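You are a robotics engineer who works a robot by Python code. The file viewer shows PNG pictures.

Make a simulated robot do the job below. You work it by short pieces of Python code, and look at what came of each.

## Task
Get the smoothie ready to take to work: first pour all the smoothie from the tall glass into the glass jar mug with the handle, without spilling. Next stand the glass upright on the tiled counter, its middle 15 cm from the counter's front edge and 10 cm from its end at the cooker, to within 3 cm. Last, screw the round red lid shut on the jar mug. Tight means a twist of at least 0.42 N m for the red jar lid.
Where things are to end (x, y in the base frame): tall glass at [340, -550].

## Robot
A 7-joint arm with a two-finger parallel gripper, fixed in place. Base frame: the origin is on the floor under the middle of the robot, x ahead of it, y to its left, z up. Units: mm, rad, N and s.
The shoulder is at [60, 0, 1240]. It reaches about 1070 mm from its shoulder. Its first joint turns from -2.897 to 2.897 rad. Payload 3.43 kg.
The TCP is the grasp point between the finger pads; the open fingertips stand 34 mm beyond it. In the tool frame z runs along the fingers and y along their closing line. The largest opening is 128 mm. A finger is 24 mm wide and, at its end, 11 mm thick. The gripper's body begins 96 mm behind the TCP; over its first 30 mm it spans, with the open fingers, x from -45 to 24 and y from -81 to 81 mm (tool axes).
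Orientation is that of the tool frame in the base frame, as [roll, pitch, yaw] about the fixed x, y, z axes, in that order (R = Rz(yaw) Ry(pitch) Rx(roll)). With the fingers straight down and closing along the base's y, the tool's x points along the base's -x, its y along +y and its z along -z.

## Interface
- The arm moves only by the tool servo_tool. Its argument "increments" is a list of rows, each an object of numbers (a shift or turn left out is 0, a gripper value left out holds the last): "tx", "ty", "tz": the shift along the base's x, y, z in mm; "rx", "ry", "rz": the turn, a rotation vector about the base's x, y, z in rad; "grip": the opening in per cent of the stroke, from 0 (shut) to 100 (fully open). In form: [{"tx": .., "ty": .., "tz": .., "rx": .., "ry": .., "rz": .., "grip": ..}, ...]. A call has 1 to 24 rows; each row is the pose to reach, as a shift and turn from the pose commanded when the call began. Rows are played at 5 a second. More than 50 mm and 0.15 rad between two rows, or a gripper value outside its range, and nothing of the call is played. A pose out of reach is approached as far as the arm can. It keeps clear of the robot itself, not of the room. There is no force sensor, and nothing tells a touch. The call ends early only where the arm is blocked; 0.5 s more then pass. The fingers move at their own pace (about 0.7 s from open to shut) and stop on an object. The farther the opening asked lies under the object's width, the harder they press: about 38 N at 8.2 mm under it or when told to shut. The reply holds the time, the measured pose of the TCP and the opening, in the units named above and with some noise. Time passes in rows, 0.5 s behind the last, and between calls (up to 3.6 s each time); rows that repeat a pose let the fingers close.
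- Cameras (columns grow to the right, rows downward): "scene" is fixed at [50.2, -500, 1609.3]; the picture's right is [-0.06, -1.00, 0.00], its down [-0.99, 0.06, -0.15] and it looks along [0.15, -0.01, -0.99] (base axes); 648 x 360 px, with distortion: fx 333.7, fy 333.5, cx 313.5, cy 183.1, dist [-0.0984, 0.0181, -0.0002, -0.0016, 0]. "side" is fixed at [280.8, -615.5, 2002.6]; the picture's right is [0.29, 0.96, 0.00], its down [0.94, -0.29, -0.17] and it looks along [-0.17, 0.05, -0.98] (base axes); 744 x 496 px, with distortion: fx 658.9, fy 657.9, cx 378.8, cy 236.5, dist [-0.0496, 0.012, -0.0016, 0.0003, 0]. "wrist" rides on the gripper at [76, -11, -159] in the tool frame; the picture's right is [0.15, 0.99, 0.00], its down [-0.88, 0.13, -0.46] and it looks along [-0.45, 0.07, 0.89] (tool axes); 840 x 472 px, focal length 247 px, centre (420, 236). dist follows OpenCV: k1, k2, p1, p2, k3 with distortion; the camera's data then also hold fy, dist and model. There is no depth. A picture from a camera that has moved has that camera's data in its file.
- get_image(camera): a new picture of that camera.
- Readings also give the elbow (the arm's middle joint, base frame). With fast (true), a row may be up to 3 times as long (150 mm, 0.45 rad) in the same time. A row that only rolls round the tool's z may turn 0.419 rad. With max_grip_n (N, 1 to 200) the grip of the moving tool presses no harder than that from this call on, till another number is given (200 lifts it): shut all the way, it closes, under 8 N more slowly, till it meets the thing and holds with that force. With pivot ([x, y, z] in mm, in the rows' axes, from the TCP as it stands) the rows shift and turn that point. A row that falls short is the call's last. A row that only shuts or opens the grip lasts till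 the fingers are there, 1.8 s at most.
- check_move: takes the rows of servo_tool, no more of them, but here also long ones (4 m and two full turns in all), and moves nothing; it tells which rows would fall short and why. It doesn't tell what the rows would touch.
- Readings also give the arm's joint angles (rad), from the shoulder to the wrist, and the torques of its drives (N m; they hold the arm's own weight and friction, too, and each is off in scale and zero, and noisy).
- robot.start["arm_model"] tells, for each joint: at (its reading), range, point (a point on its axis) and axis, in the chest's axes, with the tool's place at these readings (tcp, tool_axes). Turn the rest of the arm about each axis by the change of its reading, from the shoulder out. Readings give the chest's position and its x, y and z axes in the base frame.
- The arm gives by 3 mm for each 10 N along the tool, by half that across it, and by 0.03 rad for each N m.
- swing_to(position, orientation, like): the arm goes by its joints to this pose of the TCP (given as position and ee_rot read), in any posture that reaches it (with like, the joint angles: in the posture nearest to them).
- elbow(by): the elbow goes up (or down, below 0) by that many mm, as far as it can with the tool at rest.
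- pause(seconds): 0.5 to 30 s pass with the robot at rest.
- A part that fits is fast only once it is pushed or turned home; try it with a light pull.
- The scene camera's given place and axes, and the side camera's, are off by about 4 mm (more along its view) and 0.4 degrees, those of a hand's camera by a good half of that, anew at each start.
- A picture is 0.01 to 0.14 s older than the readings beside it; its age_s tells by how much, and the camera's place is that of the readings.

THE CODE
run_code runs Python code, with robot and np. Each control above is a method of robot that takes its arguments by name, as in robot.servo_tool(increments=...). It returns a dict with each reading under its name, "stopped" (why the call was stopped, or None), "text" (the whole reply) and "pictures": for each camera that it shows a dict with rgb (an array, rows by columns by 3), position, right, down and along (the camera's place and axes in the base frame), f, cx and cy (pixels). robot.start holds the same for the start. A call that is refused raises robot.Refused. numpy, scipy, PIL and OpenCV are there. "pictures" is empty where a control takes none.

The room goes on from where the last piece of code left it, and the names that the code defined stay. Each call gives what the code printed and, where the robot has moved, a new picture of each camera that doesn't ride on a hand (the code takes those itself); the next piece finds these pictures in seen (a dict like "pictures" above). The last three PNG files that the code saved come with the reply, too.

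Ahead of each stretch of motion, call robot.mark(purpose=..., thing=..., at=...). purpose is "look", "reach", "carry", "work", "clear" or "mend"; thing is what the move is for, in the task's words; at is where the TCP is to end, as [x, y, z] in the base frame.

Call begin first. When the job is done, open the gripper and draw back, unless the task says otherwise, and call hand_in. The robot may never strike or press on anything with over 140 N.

Request:
begin()

```text
The code runs in /workdir/runs/start0.
time: 0.0
position: [208.6, -378.0, 1235.7]
ee_rot: [-3.141, 0.0, 3.14]
opening: 128.5
joint angles: [2.278, 1.951, -1.155, 2.115, 2.114, -1.7, -0.045]
joint torques: [-0.27, 16.18, 9.94, -8.01, -0.17, 0.08, 0.21]
elbow: [-171.3, -326.9, 1421.0]
chest position: [60.0, -0.2, 1240.1]
chest axes: [[1.0, -0.0004, 0.0001], [0.0004, 1.0, 0.0001], [-0.0001, -0.0001, 1.0]]
at 0 s; pictures: scene, side
```

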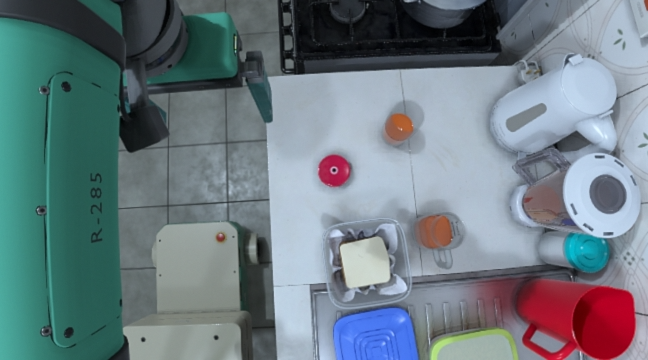

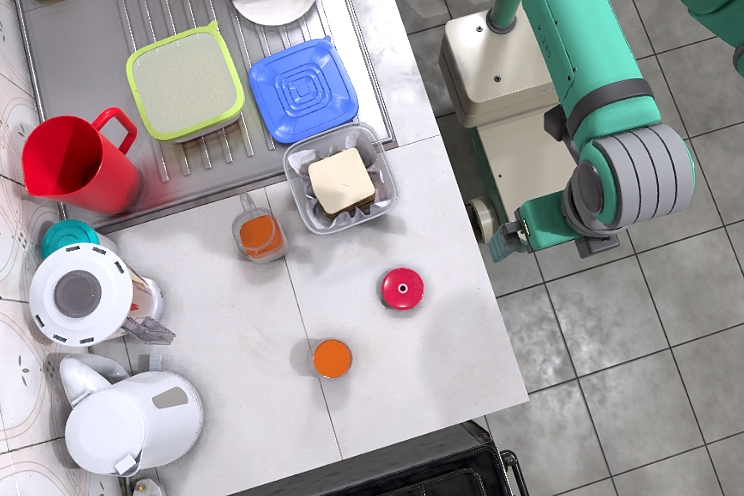

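```python
import numpy as np, cv2, json
from PIL import Image
s=robot.start
for k,v in s.items():
    if k!='pictures': print(k, v)
for c,p in s['pictures'].items():
    print(c,{k:(v if k!='rgb' else v.shape) for k,v in p.items()})
def crop(rgb,x0,y0,x1,y1,sc,name):
    im=cv2.resize(rgb[y0:y1,x0:x1],None,fx=sc,fy=sc,interpolation=cv2.INTER_CUBIC)
    Image.fromarray(im).save(name)
crop(s['pictures']['scene']['rgb'],290,80,520,300,5,'a.png')
crop(s['pictures']['side']['rgb'],200,160,460,410,4,'b.png')
w=robot.get_image(camera='wrist')
print({k:v for k,v in w.items() if k!='pictures'})
pw=w['pictures']['wrist']
print({k:(v if k!='rgb' else v.shape) for k,v in pw.items()})
Image.fromarray(pw['rgb']).save('w.png')
```

```text
stopped None
text time: 0.0
position: [208.6, -378.0, 1235.7]
ee_rot: [-3.141, 0.0, 3.14]
opening: 128.5
joint angles: [2.278, 1.951, -1.155, 2.115, 2.114, -1.7, -0.045]
joint torques: [-0.27, 16.18, 9.94, -8.01, -0.17, 0.08, 0.21]
elbow: [-171.3, -326.9, 1421.0]
chest position: [60.0, -0.2, 1240.1]
chest axes: [[1.0, -0.0004, 0.0001], [0.0004, 1.0, 0.0001], [-0.0001, -0.0001, 1.0]]
time 0.0
position [208.6, -378.0, 1235.7]
ee_rot [-3.141, 0.0, 3.14]
opening 128.5
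joint angles [2.278, 1.951, -1.155, 2.115, 2.114, -1.7, -0.045]
joint torques [-0.27, 16.18, 9.94, -8.01, -0.17, 0.08, 0.21]
elbow [-171.3, -326.9, 1421.0]
chest position [60.0, -0.2, 1240.1]
chest axes [[1.0, -0.0004, 0.0001], [0.0004, 1.0, 0.0001], [-0.0001, -0.0001, 1.0]]
arm_model {'at': [2.27696, 1.95163, -1.15506, 2.11464, 2.11342, -1.69978, -0.04468], 'range': [[-2.86234, 2.86234], [-1.46608, 2.16421], [-2.56563, 2.56563], [0.03491, 2.56563], [-2.86234, 2.86234], [-2.00713, 2.00713], [-3.00197, 3.00197]], 'point': [[0.2, 0.1, 100.1], [0.2, 0.1, 0.1], [-78.4, -92.0, 48.6], [-229.4, -326.3, 176.9], [-111.5, -366.4, 213.5], [148.2, -378.1, 247.2], [148.1, -378.1, 177.2]], 'axis': [[-0.0001, -0.0001, -1.0], [-0.7609, 0.6489, 0.0001], [-0.6023, -0.7064, 0.3718], [-0.0866, 0.5208, 0.8493], [0.9907, -0.0447, 0.1284], [-0.0451, -0.999, 0.0001], [-0.0002, -0.0001, -1.0]], 'slides': [False, False, False, False, False, False, False], 'tcp': [148.1, -378.1, -3.8], 'tool_axes': [[-1.0, 0.0004, 0.0002], [0.0004, 1.0, -0.0001], [-0.0002, -0.0001, -1.0]]}
scene {'position': array([  50.2, -500. , 1609.3]), 'right': array([-0.0636, -0.998 ,  0.    ]), 'down': array([-0.9868,  0.0629, -0.1494]), 'along': array([ 0.1491, -0.0095, -0.9888]), 'f': 333.7, 'cx': 313.5, 'cy': 183.1, 'fy': 333.5, 'dist': array([-0.0984,  0.0181, -0.0002, -0.0016,  0.    ]), 'model': 'radial', 'age_s': 0.042, 'rgb': (360, 648, 3)}
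wrist {'position': array([ 131.6, -389. , 1396.6]), 'right': array([-1.452e-01,  9.894e-01, -6.000e-04]), 'down': array([0.8799, 0.1295, 0.4572]), 'along': array([ 0.4524,  0.0659, -0.8894]), 'f': 246.9, 'cx': 420.0, 'cy': 236.0, 'age_s': 0.029, 'rgb': (472, 840, 3)}
side {'position': array([ 280.8, -615.5, 2002.6]), 'right': array([0.2923, 0.9563, 0.    ]), 'down': array([ 0.9418, -0.2879, -0.1734]), 'along': array([-0.1658,  0.0507, -0.9848]), 'f': 658.9, 'cx': 378.8, 'cy': 236.5, 'fy': 657.9, 'dist': array([-0.0496,  0.012 , -0.0016,  0.0003,  0.    ]), 'model': 'radial', 'age_s': 0.04, 'rgb': (496, 744, 3)}
{'stopped': None, 'text': 'taken', 'taken': ''}
{'position': array([ 131.6, -389. , 1396.6]), 'right': array([-1.452e-01,  9.894e-01, -6.000e-04]), 'down': array([0.8799, 0.1295, 0.4572]), 'along': array([ 0.4524,  0.0659, -0.8894]), 'f': 246.9, 'cx': 420.0, 'cy': 236.0, 'age_s': 0.029, 'rgb': (472, 840, 3)}
at 0 s; pictures: a.png, b.png, w.png
```

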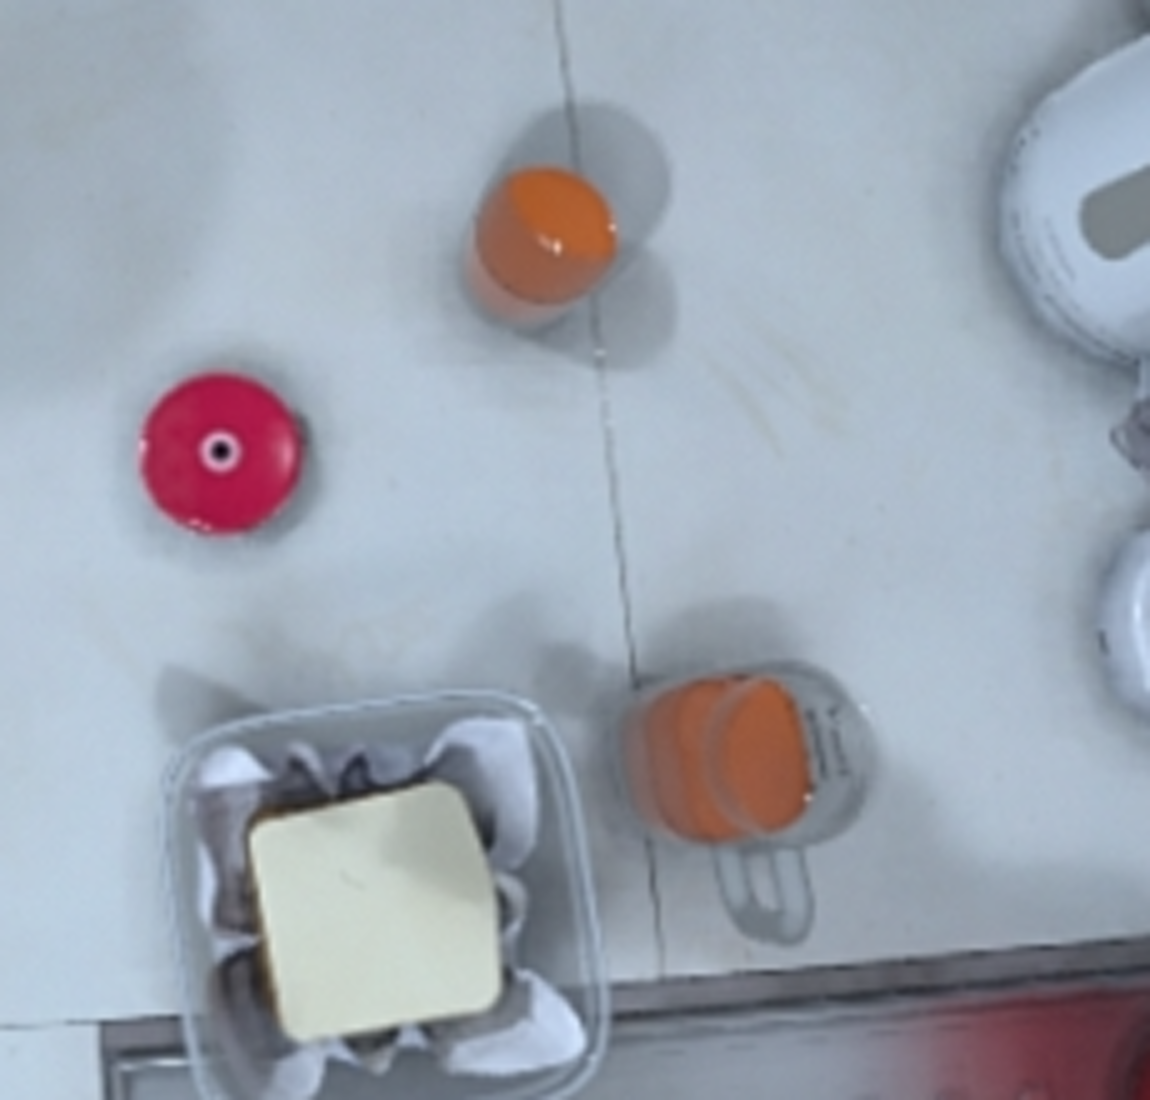

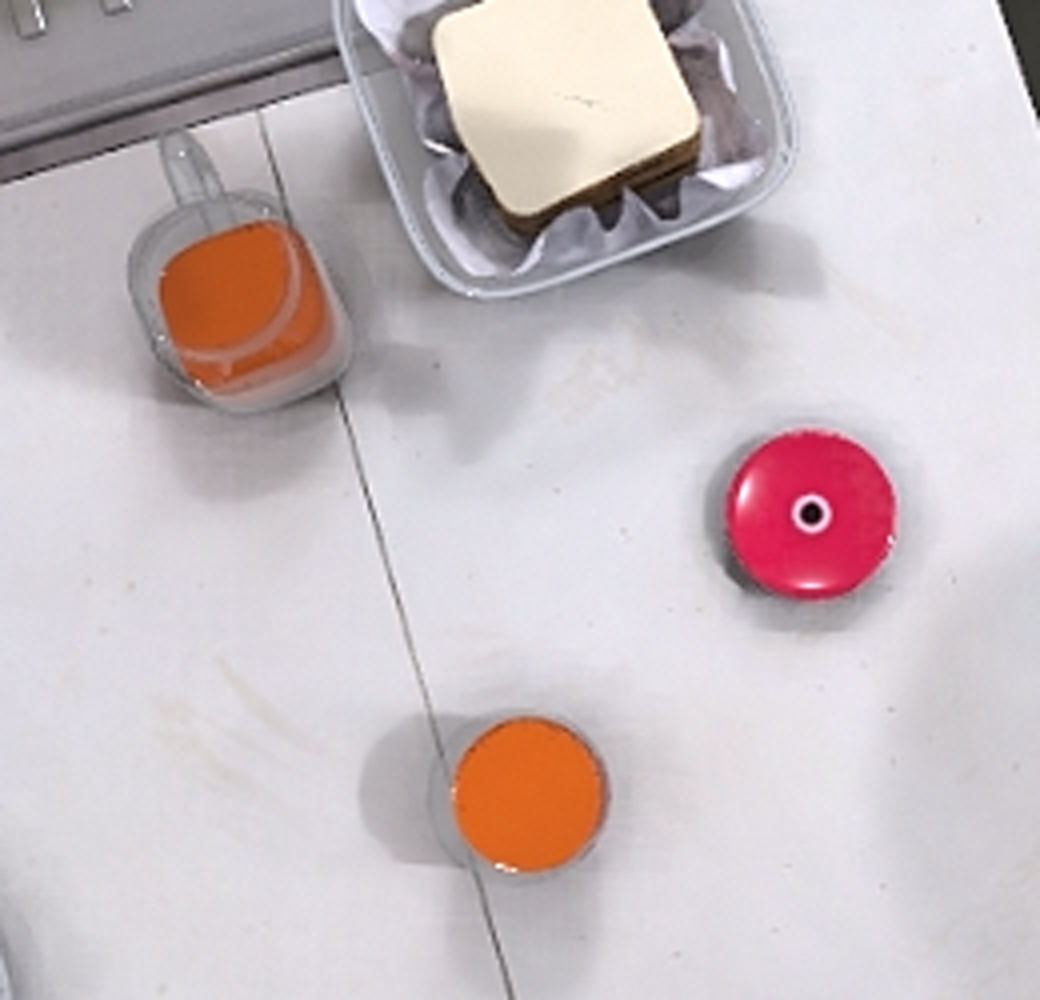

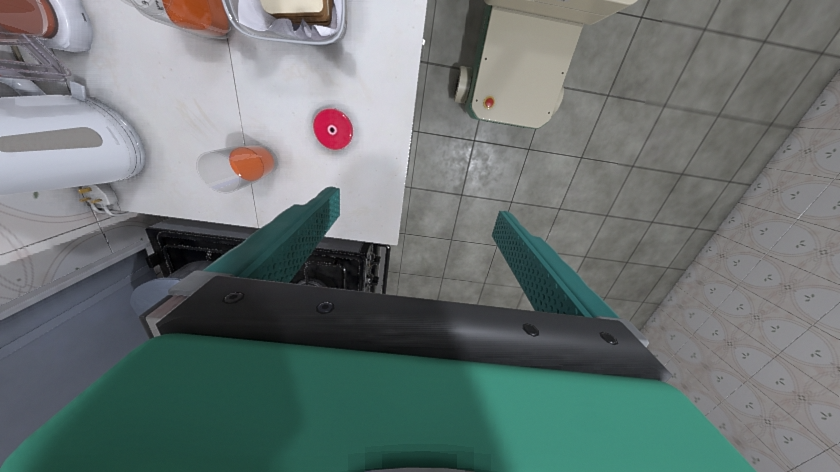

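```python
def cam(p):
    R=np.array([p['right'],p['down'],p['along']],float)
    U,_,Vt=np.linalg.svd(R); R=U@Vt
    K=np.array([[p['f'],0,p['cx']],[0,p.get('fy',p['f']),p['cy']],[0,0,1]],float)
    d=np.array(p.get('dist',np.zeros(5)),float)
    return R,np.array(p['position'],float),K,d
def proj(p,X):
    R,C,K,d=cam(p); X=np.atleast_2d(np.array(X,float))
    Xc=(X-C)@R.T
    uv,_=cv2.projectPoints(Xc,np.zeros(3),np.zeros(3),K,d)
    return uv.reshape(-1,2)
def ray(p,uv):
    R,C,K,d=cam(p)
    n=cv2.undistortPoints(np.array(uv,float).reshape(-1,1,2),K,d).reshape(-1,2)
    D=np.c_[n,np.ones(len(n))]@R
    return C,D/np.linalg.norm(D,axis=1)[:,None]
def onz(p,uv,z):
    C,D=ray(p,uv); t=(z-C[2])/D[:,2]
    return C+D*t[:,None]
def tri(obs):
    A=np.zeros((3,3));b=np.zeros(3);L=[]
    for p,uv in obs:
        C,D=ray(p,uv);d=D[0];M=np.eye(3)-np.outer(d,d);A+=M;b+=M@C;L.append((C,M))
    X=np.linalg.solve(A,b)
    return X,[round(float(np.linalg.norm(M@(X-C))),1) for C,M in L]
def avg(c,n=8):
    ims=[]
    for i in range(n):
        p=robot.get_image(camera=c)['pictures'][c]; ims.append(p['rgb'].astype(float))
    p=dict(p);p['rgb']=np.clip(np.mean(ims,0),0,255).astype(np.uint8);return p
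S0=avg('scene');D0=avg('side');W0=avg('wrist')
def zoom(p,x0,y0,x1,y1,sc,name,pts=None,curves=None,enh=False,grid=10):
    rgb=p['rgb'][y0:y1,x0:x1]
    if enh:
        f=rgb.astype(float);lo,hi=np.percentile(f,[2,99.5]);rgb=np.clip((f-lo)/(hi-lo)*255,0,255).astype(np.uint8)
    im=cv2.resize(rgb,None,fx=sc,fy=sc,interpolation=cv2.INTER_CUBIC).copy()
    T=lambda u,v:(int(round((u-x0+.5)*sc-.5)),int(round((v-y0+.5)*sc-.5)))
    if grid:
        for u in range((x0//grid+1)*grid,x1,grid):
            a=T(u,y0)[0];cv2.line(im,(a,0),(a,8),(0,0,255),1);cv2.putText(im,str(u),(a-12,20),0,.4,(0,0,255),1)
        for v in range((y0//grid+1)*grid,y1,grid):
            a=T(x0,v)[1];cv2.line(im,(0,a),(8,a),(0,0,255),1);cv2.putText(im,str(v),(10,a+4),0,.4,(0,0,255),1)
    for q in (pts if pts is not None else []): cv2.circle(im,T(*q),2,(0,255,0),-1)
    for c in (curves or []):
        for q in c: cv2.circle(im,T(*q),1,(0,200,0),-1)
    Image.fromarray(im).save(name); return im
zoom(S0,365,90,445,165,12,'a.png',enh=True)
zoom(D0,290,325,370,395,12,'b.png',enh=True)
zoom(W0,185,95,365,205,6,'c.png',enh=True)
```

```text
at 0 s; pictures: a.png, b.png, c.png
```

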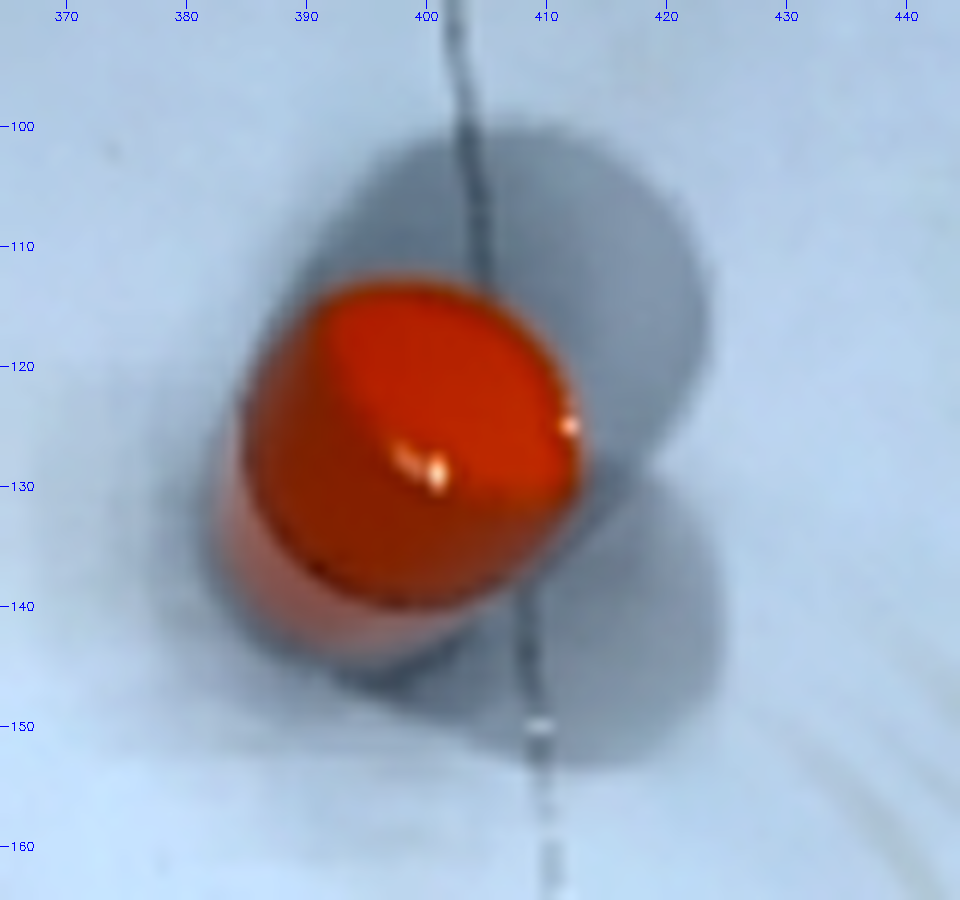

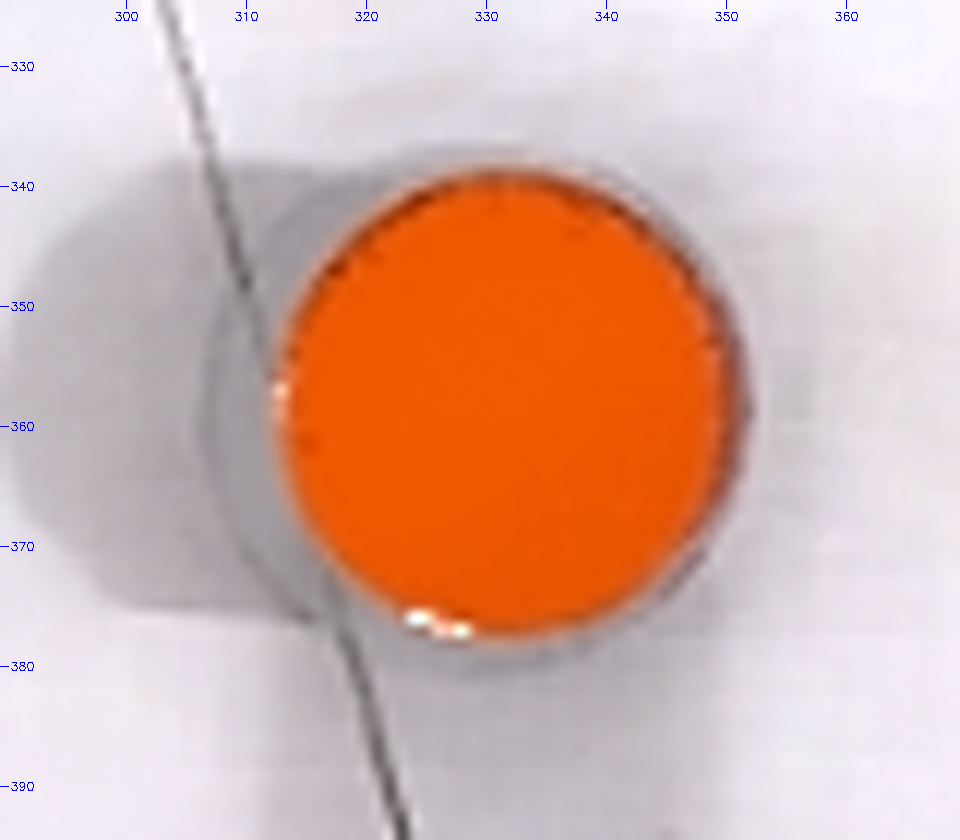

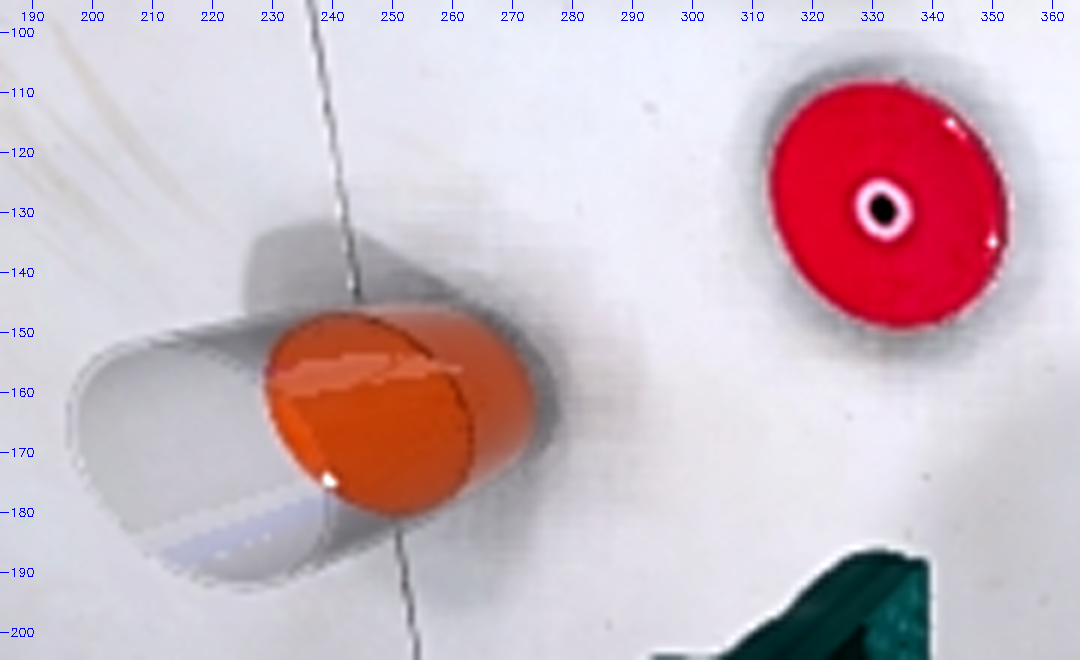

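```python
zoom(S0,400,200,480,280,12,'a.png',enh=True)
zoom(D0,220,180,300,275,11,'b.png',enh=True)
zoom(W0,110,0,260,60,7,'c.png',enh=True)
def centroid_dark(p,u,v,r=4):
    g=p['rgb'][v-r:v+r+1,u-r:u+r+1,0].astype(float)
    w=np.clip(np.percentile(g,60)*.7-g,0,None)
    yy,xx=np.mgrid[v-r:v+r+1,u-r:u+r+1]
    return (w*xx).sum()/w.sum(),(w*yy).sum()/w.sum()
a=centroid_dark(S0,334,170,3);b=centroid_dark(D0,402,288,4);c=centroid_dark(W0,332,129,4)
print(a,b,c)
print(tri([(S0,a),(D0,b),(W0,c)]),tri([(S0,a),(D0,b)]),tri([(S0,a),(W0,c)]),tri([(D0,b),(W0,c)]))
```

```text
(np.float64(333.72753724026694), np.float64(169.74335051709414)) (np.float64(402.3641140869061), np.float64(287.9685789874244)) (np.float64(331.6610393036138), np.float64(129.4633342126088))
(array([ 188.39833131, -549.55269743,  889.44872419]), [4.6, 3.9, 1.4]) (array([ 187.77733379, -549.56990563,  887.6533281 ]), [4.2, 4.2]) (array([ 190.52172983, -554.97701019,  870.74266779]), [1.5, 1.5]) (array([ 189.67683472, -546.80370418,  896.95674144]), [0.8, 0.8])
at 0 s; pictures: a.png, b.png, c.png
```

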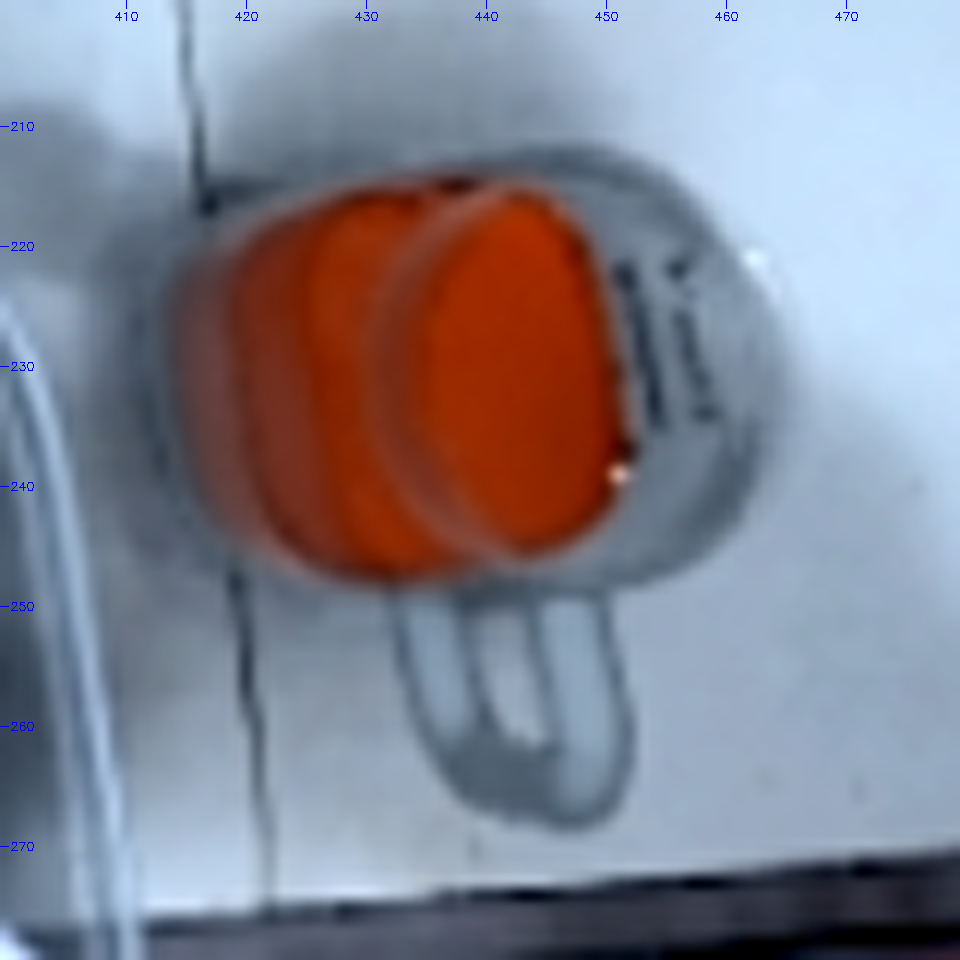

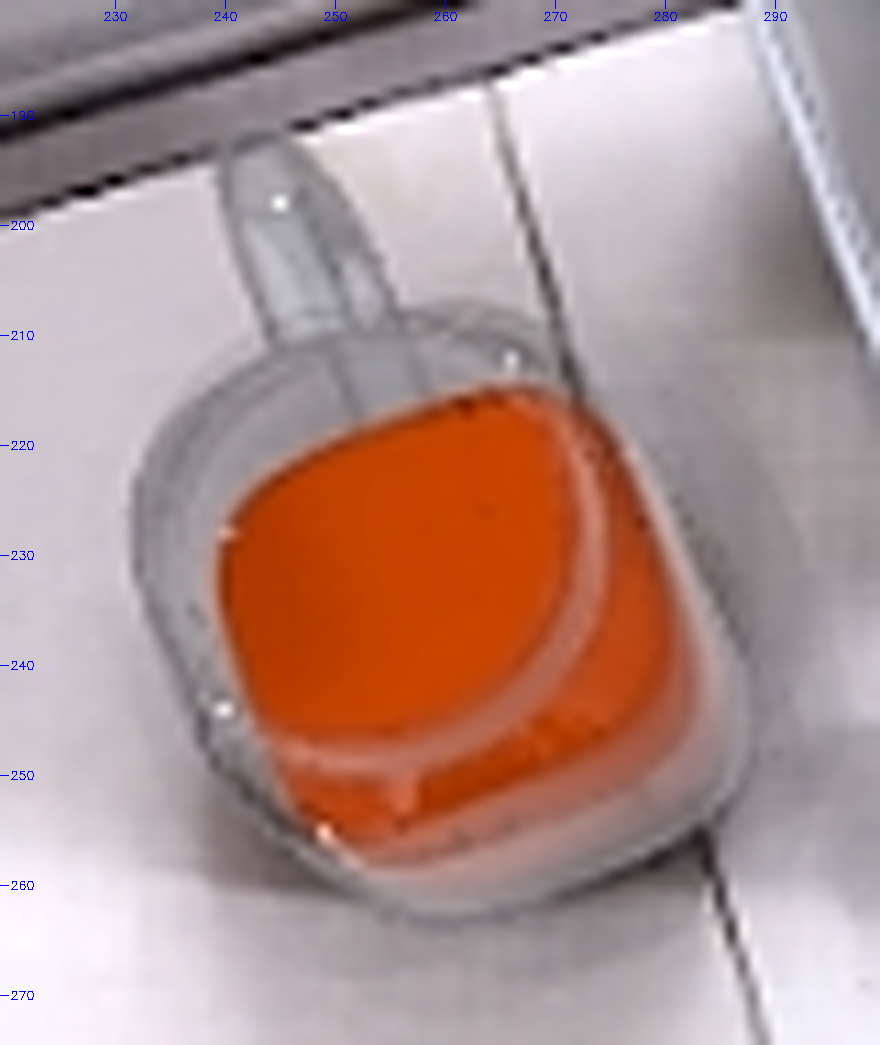

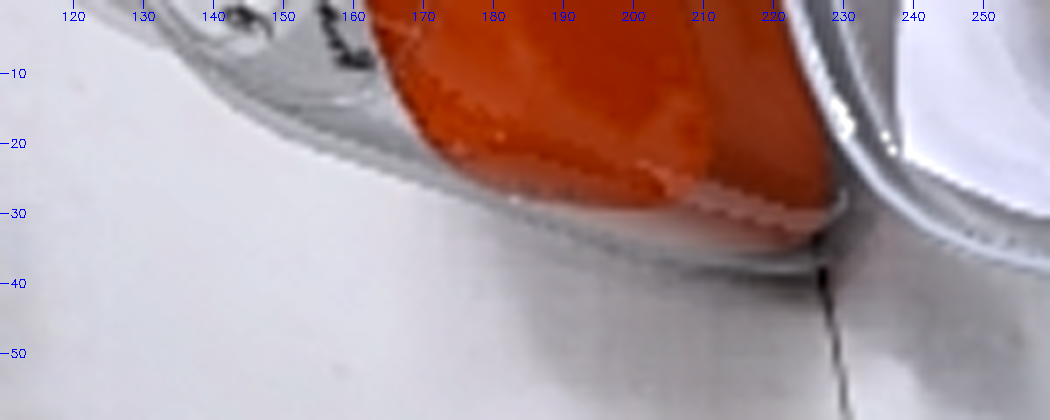

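```python
zoom(S0,110,0,430,360,4,'a.png',grid=20)
zoom(D0,380,0,744,496,3,'b.png',grid=20)
zoom(W0,200,0,700,310,3,'c.png',grid=20)
```

```text
at 0 s; pictures: a.png, b.png, c.png
```

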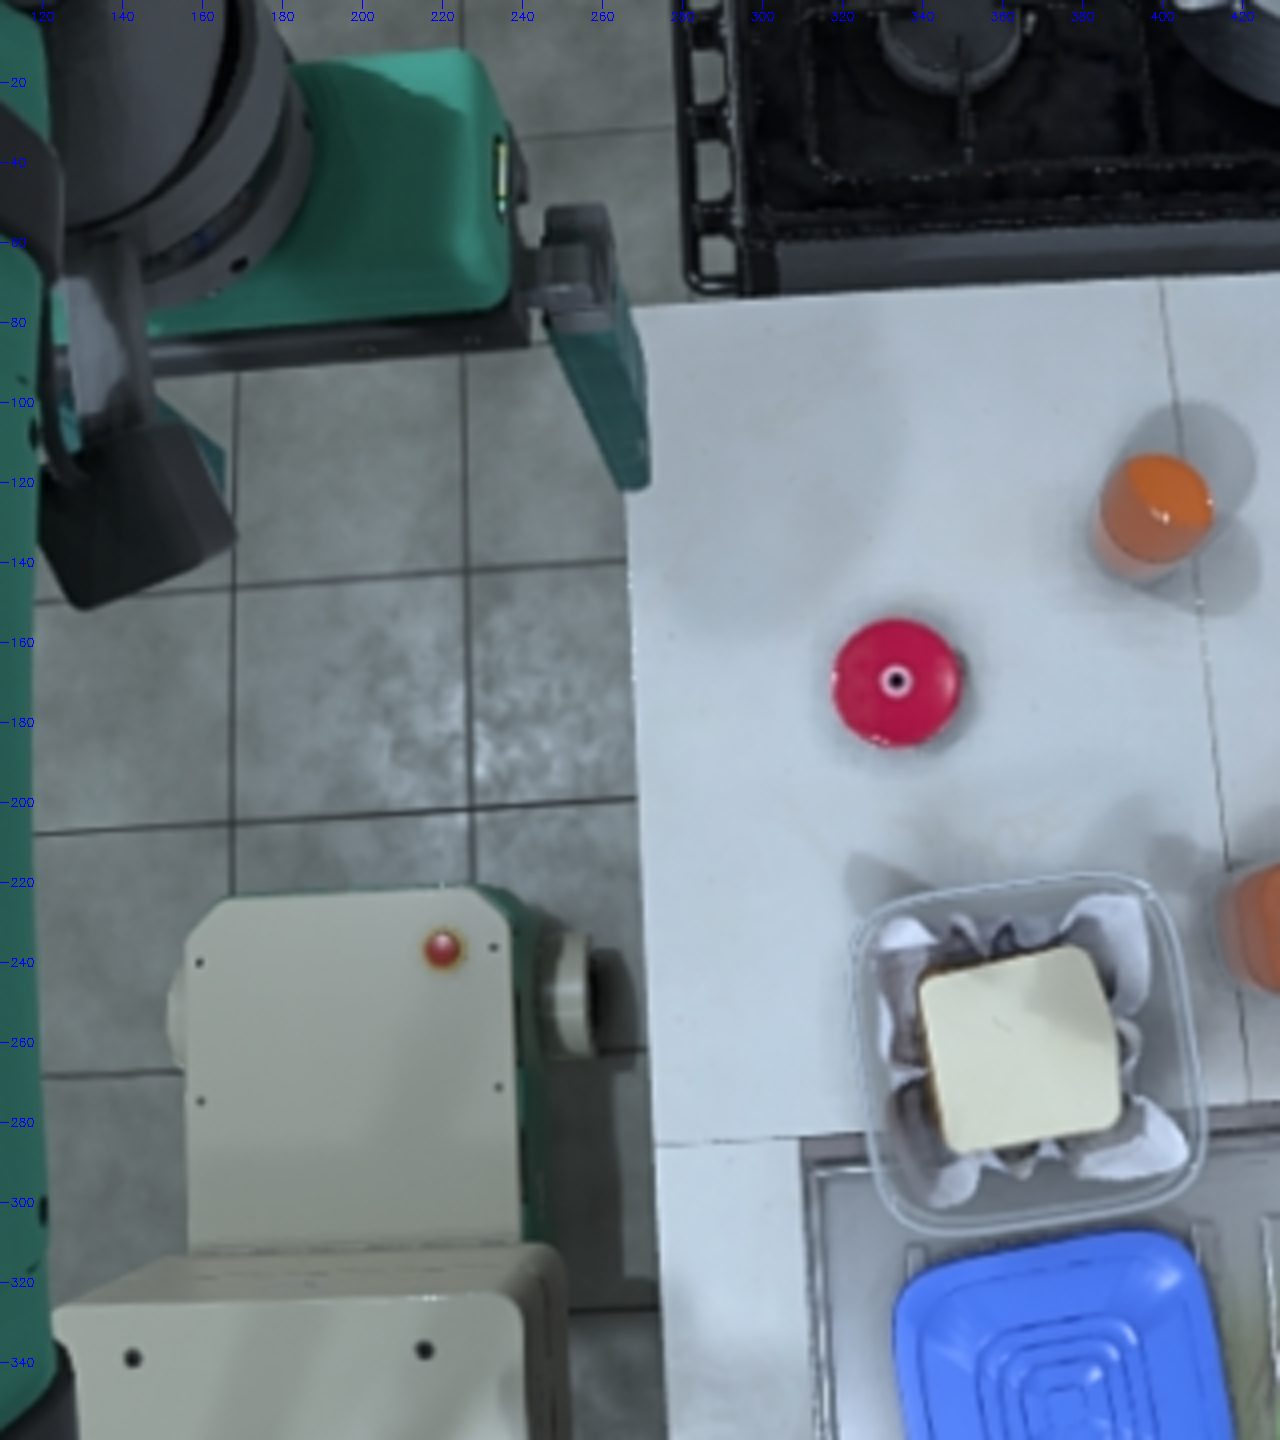

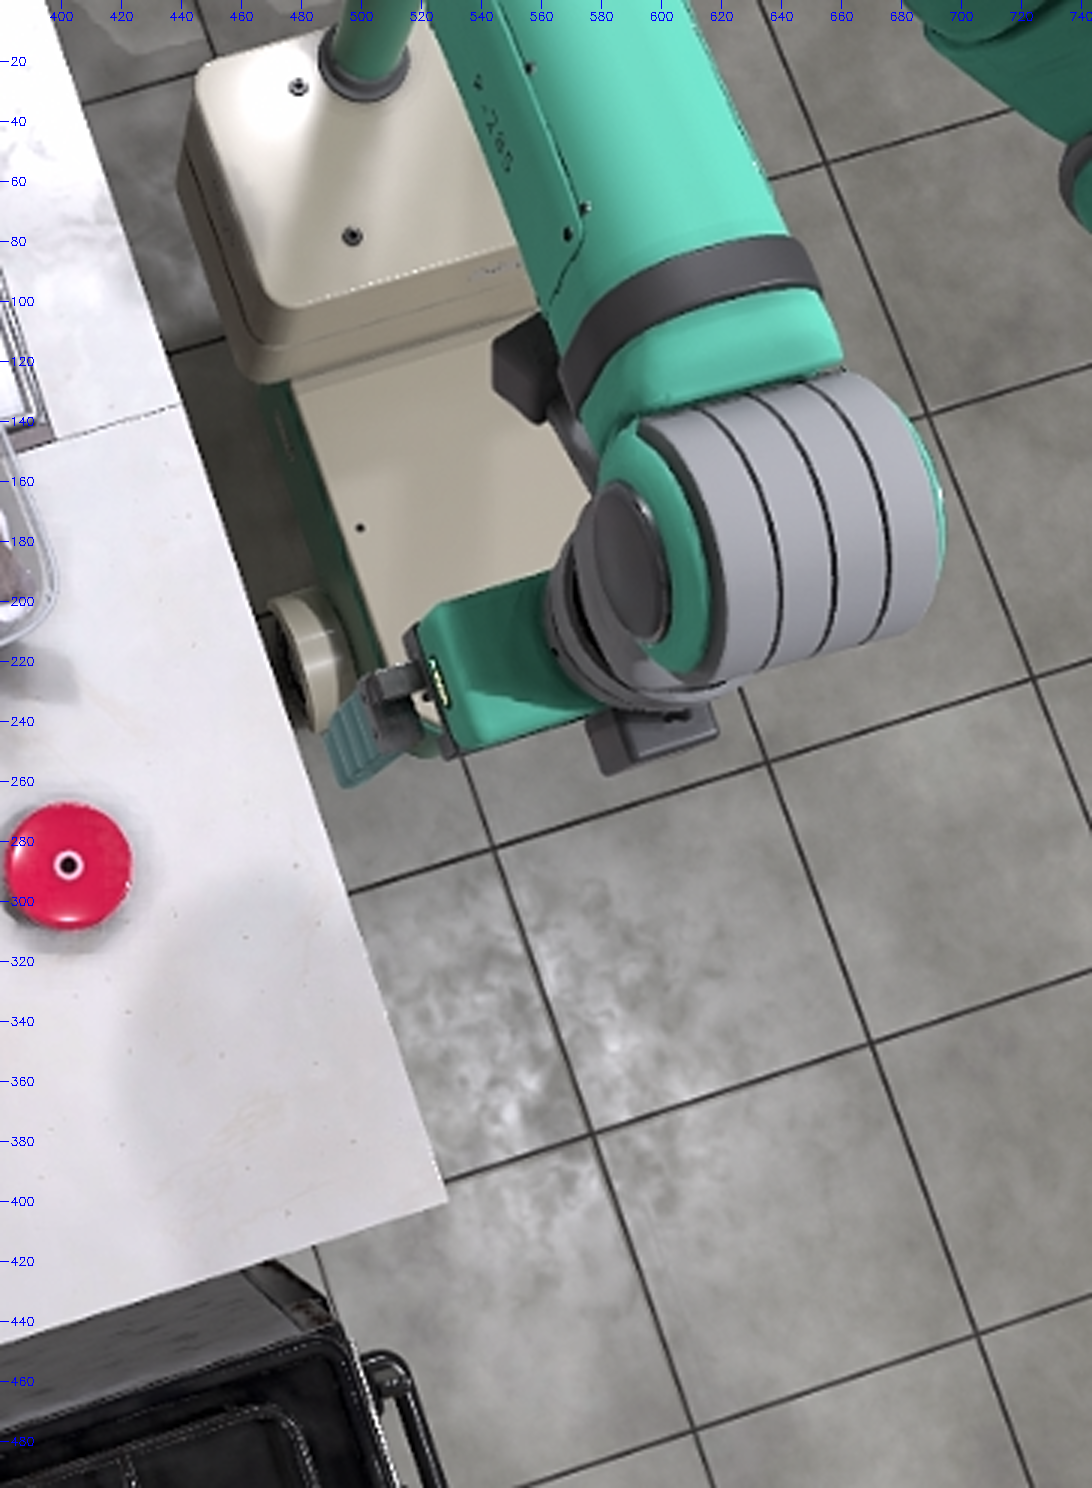

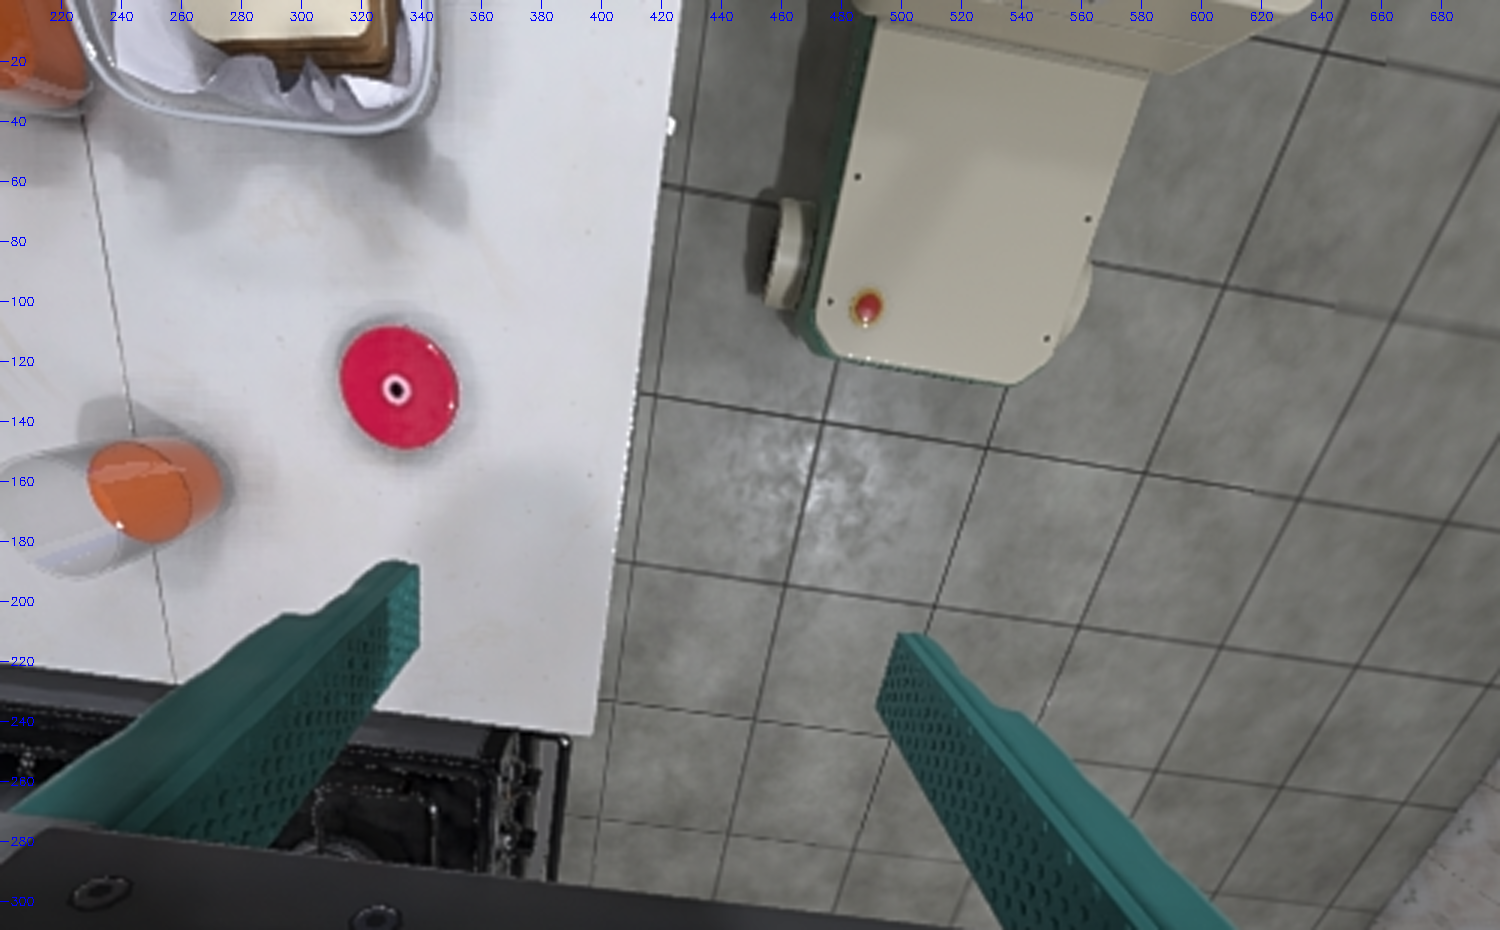

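```python
def Z(x0,y0,sc): return lambda X,Y:(x0+(X+.5)/sc-.5,y0+(Y+.5)/sc-.5)
zs=Z(110,0,4);zd=Z(380,0,3);zw=Z(200,0,3)
fl={'S':[zs(*q) for q in [(235,590),(467,573),(233,824),(471,808)]],
    'D':[zd(*q) for q in [(494,848),(767,762),(593,1134),(872,1043),(693,1431),(976,1333),(930,414),(827,163)]],
    'W':[zw(*q) for q in [(824,422),(989,448),(783,586),(934,605),(1143,472),(1296,499),(1079,627),(1221,648),(1361,667),(754,718),(655,396),(631,563),(612,701),(682,188),(728,833),(598,818),(857,849),(1156,771),(1326,56)]]}
P0={'S':S0,'D':D0,'W':W0}
for k in fl: print(k,np.round(onz(P0[k],fl[k],0)[:,:2]).tolist())
pts={'hole':{'S':a,'D':b,'W':c},
 'scr1':{'S':zs(493,946),'D':zd(425,696),'W':zw(829,301)},
 'scr2':{'S':zs(498,1087),'D':zd(360,527),'W':zw(857,176)},
 'scr3':{'S':zs(199,962),'W':zw(1046,338)},
 'scr4':{'S':zs(200,1101),'W':zw(1088,218)},
 'top1':{'S':zs(424,1350),'D':zd(352,236)},
 'c_corner':{'D':zd(447,1201),'W':zw(593,735)},
 'c_seamfront':{'S':zs(655,1144),'D':zd(181,404)},
 'c_sink':{'S':zs(800,1138),'D':zd(55,439)},
 'c_seamsink':{'S':(421.9,275.3),'D':(264.2,186.8)},
 'c_seamcook':{'S':zs(1160,280),'W':zw(175,684),'D':(342,459)}}
for k,v in pts.items(): 
    X,r=tri([(P0[n],uv) for n,uv in v.items()]);print(k,X.round(1),r)
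zoom(D0,220,400,460,496,5,'a.png')
zoom(S0,430,40,648,300,5,'b.png',grid=20)
zoom(D0,0,100,240,496,4,'c.png',grid=20)
```

```text
S [[523.0, 204.0], [524.0, -93.0], [226.0, 205.0], [228.0, -92.0]]
D [[228.0, -70.0], [228.0, 231.0], [529.0, -70.0], [529.0, 232.0], [829.0, -71.0], [827.0, 231.0], [-72.0, 534.0], [-373.0, 533.0]]
W [[236.0, -83.0], [235.0, 220.0], [540.0, -89.0], [535.0, 215.0], [235.0, 512.0], [239.0, 813.0], [537.0, 517.0], [538.0, 821.0], [536.0, 1126.0], [835.0, -86.0], [237.0, -385.0], [538.0, -389.0], [838.0, -391.0], [-65.0, -386.0], [1139.0, -85.0], [1141.0, -388.0], [1141.0, 223.0], [835.0, 821.0], [-358.0, 518.0]]
hole [ 188.4 -549.6  889.4] [4.6, 3.9, 1.4]
scr1 [  64.2 -138.   134.5] [8.6, 18.5, 9.9]
scr2 [ -78.2 -167.4  254.6] [7.5, 8.5, 4.6]
scr3 [ 59.5 192.5 128.1] [2.6, 2.6]
scr4 [-90.4 178.3 160.7] [2.7, 2.7]
top1 [-277.3 -143.2  455.7] [6.8, 6.8]
c_corner [ 430.4 -399.9  872.7] [1.5, 1.5]
c_seamfront [ -52.7 -404.7  887. ] [4.2, 4.2]
c_sink [ -52.9 -482.1  892.3] [3.8, 3.8]
c_seamsink [ -53.3 -725.5  883. ] [2.7, 2.7]
c_seamcook [ 428.4 -728.3  872.9] [5.9, 2.7, 4.1]
at 0 s; pictures: a.png, b.png, c.png
```

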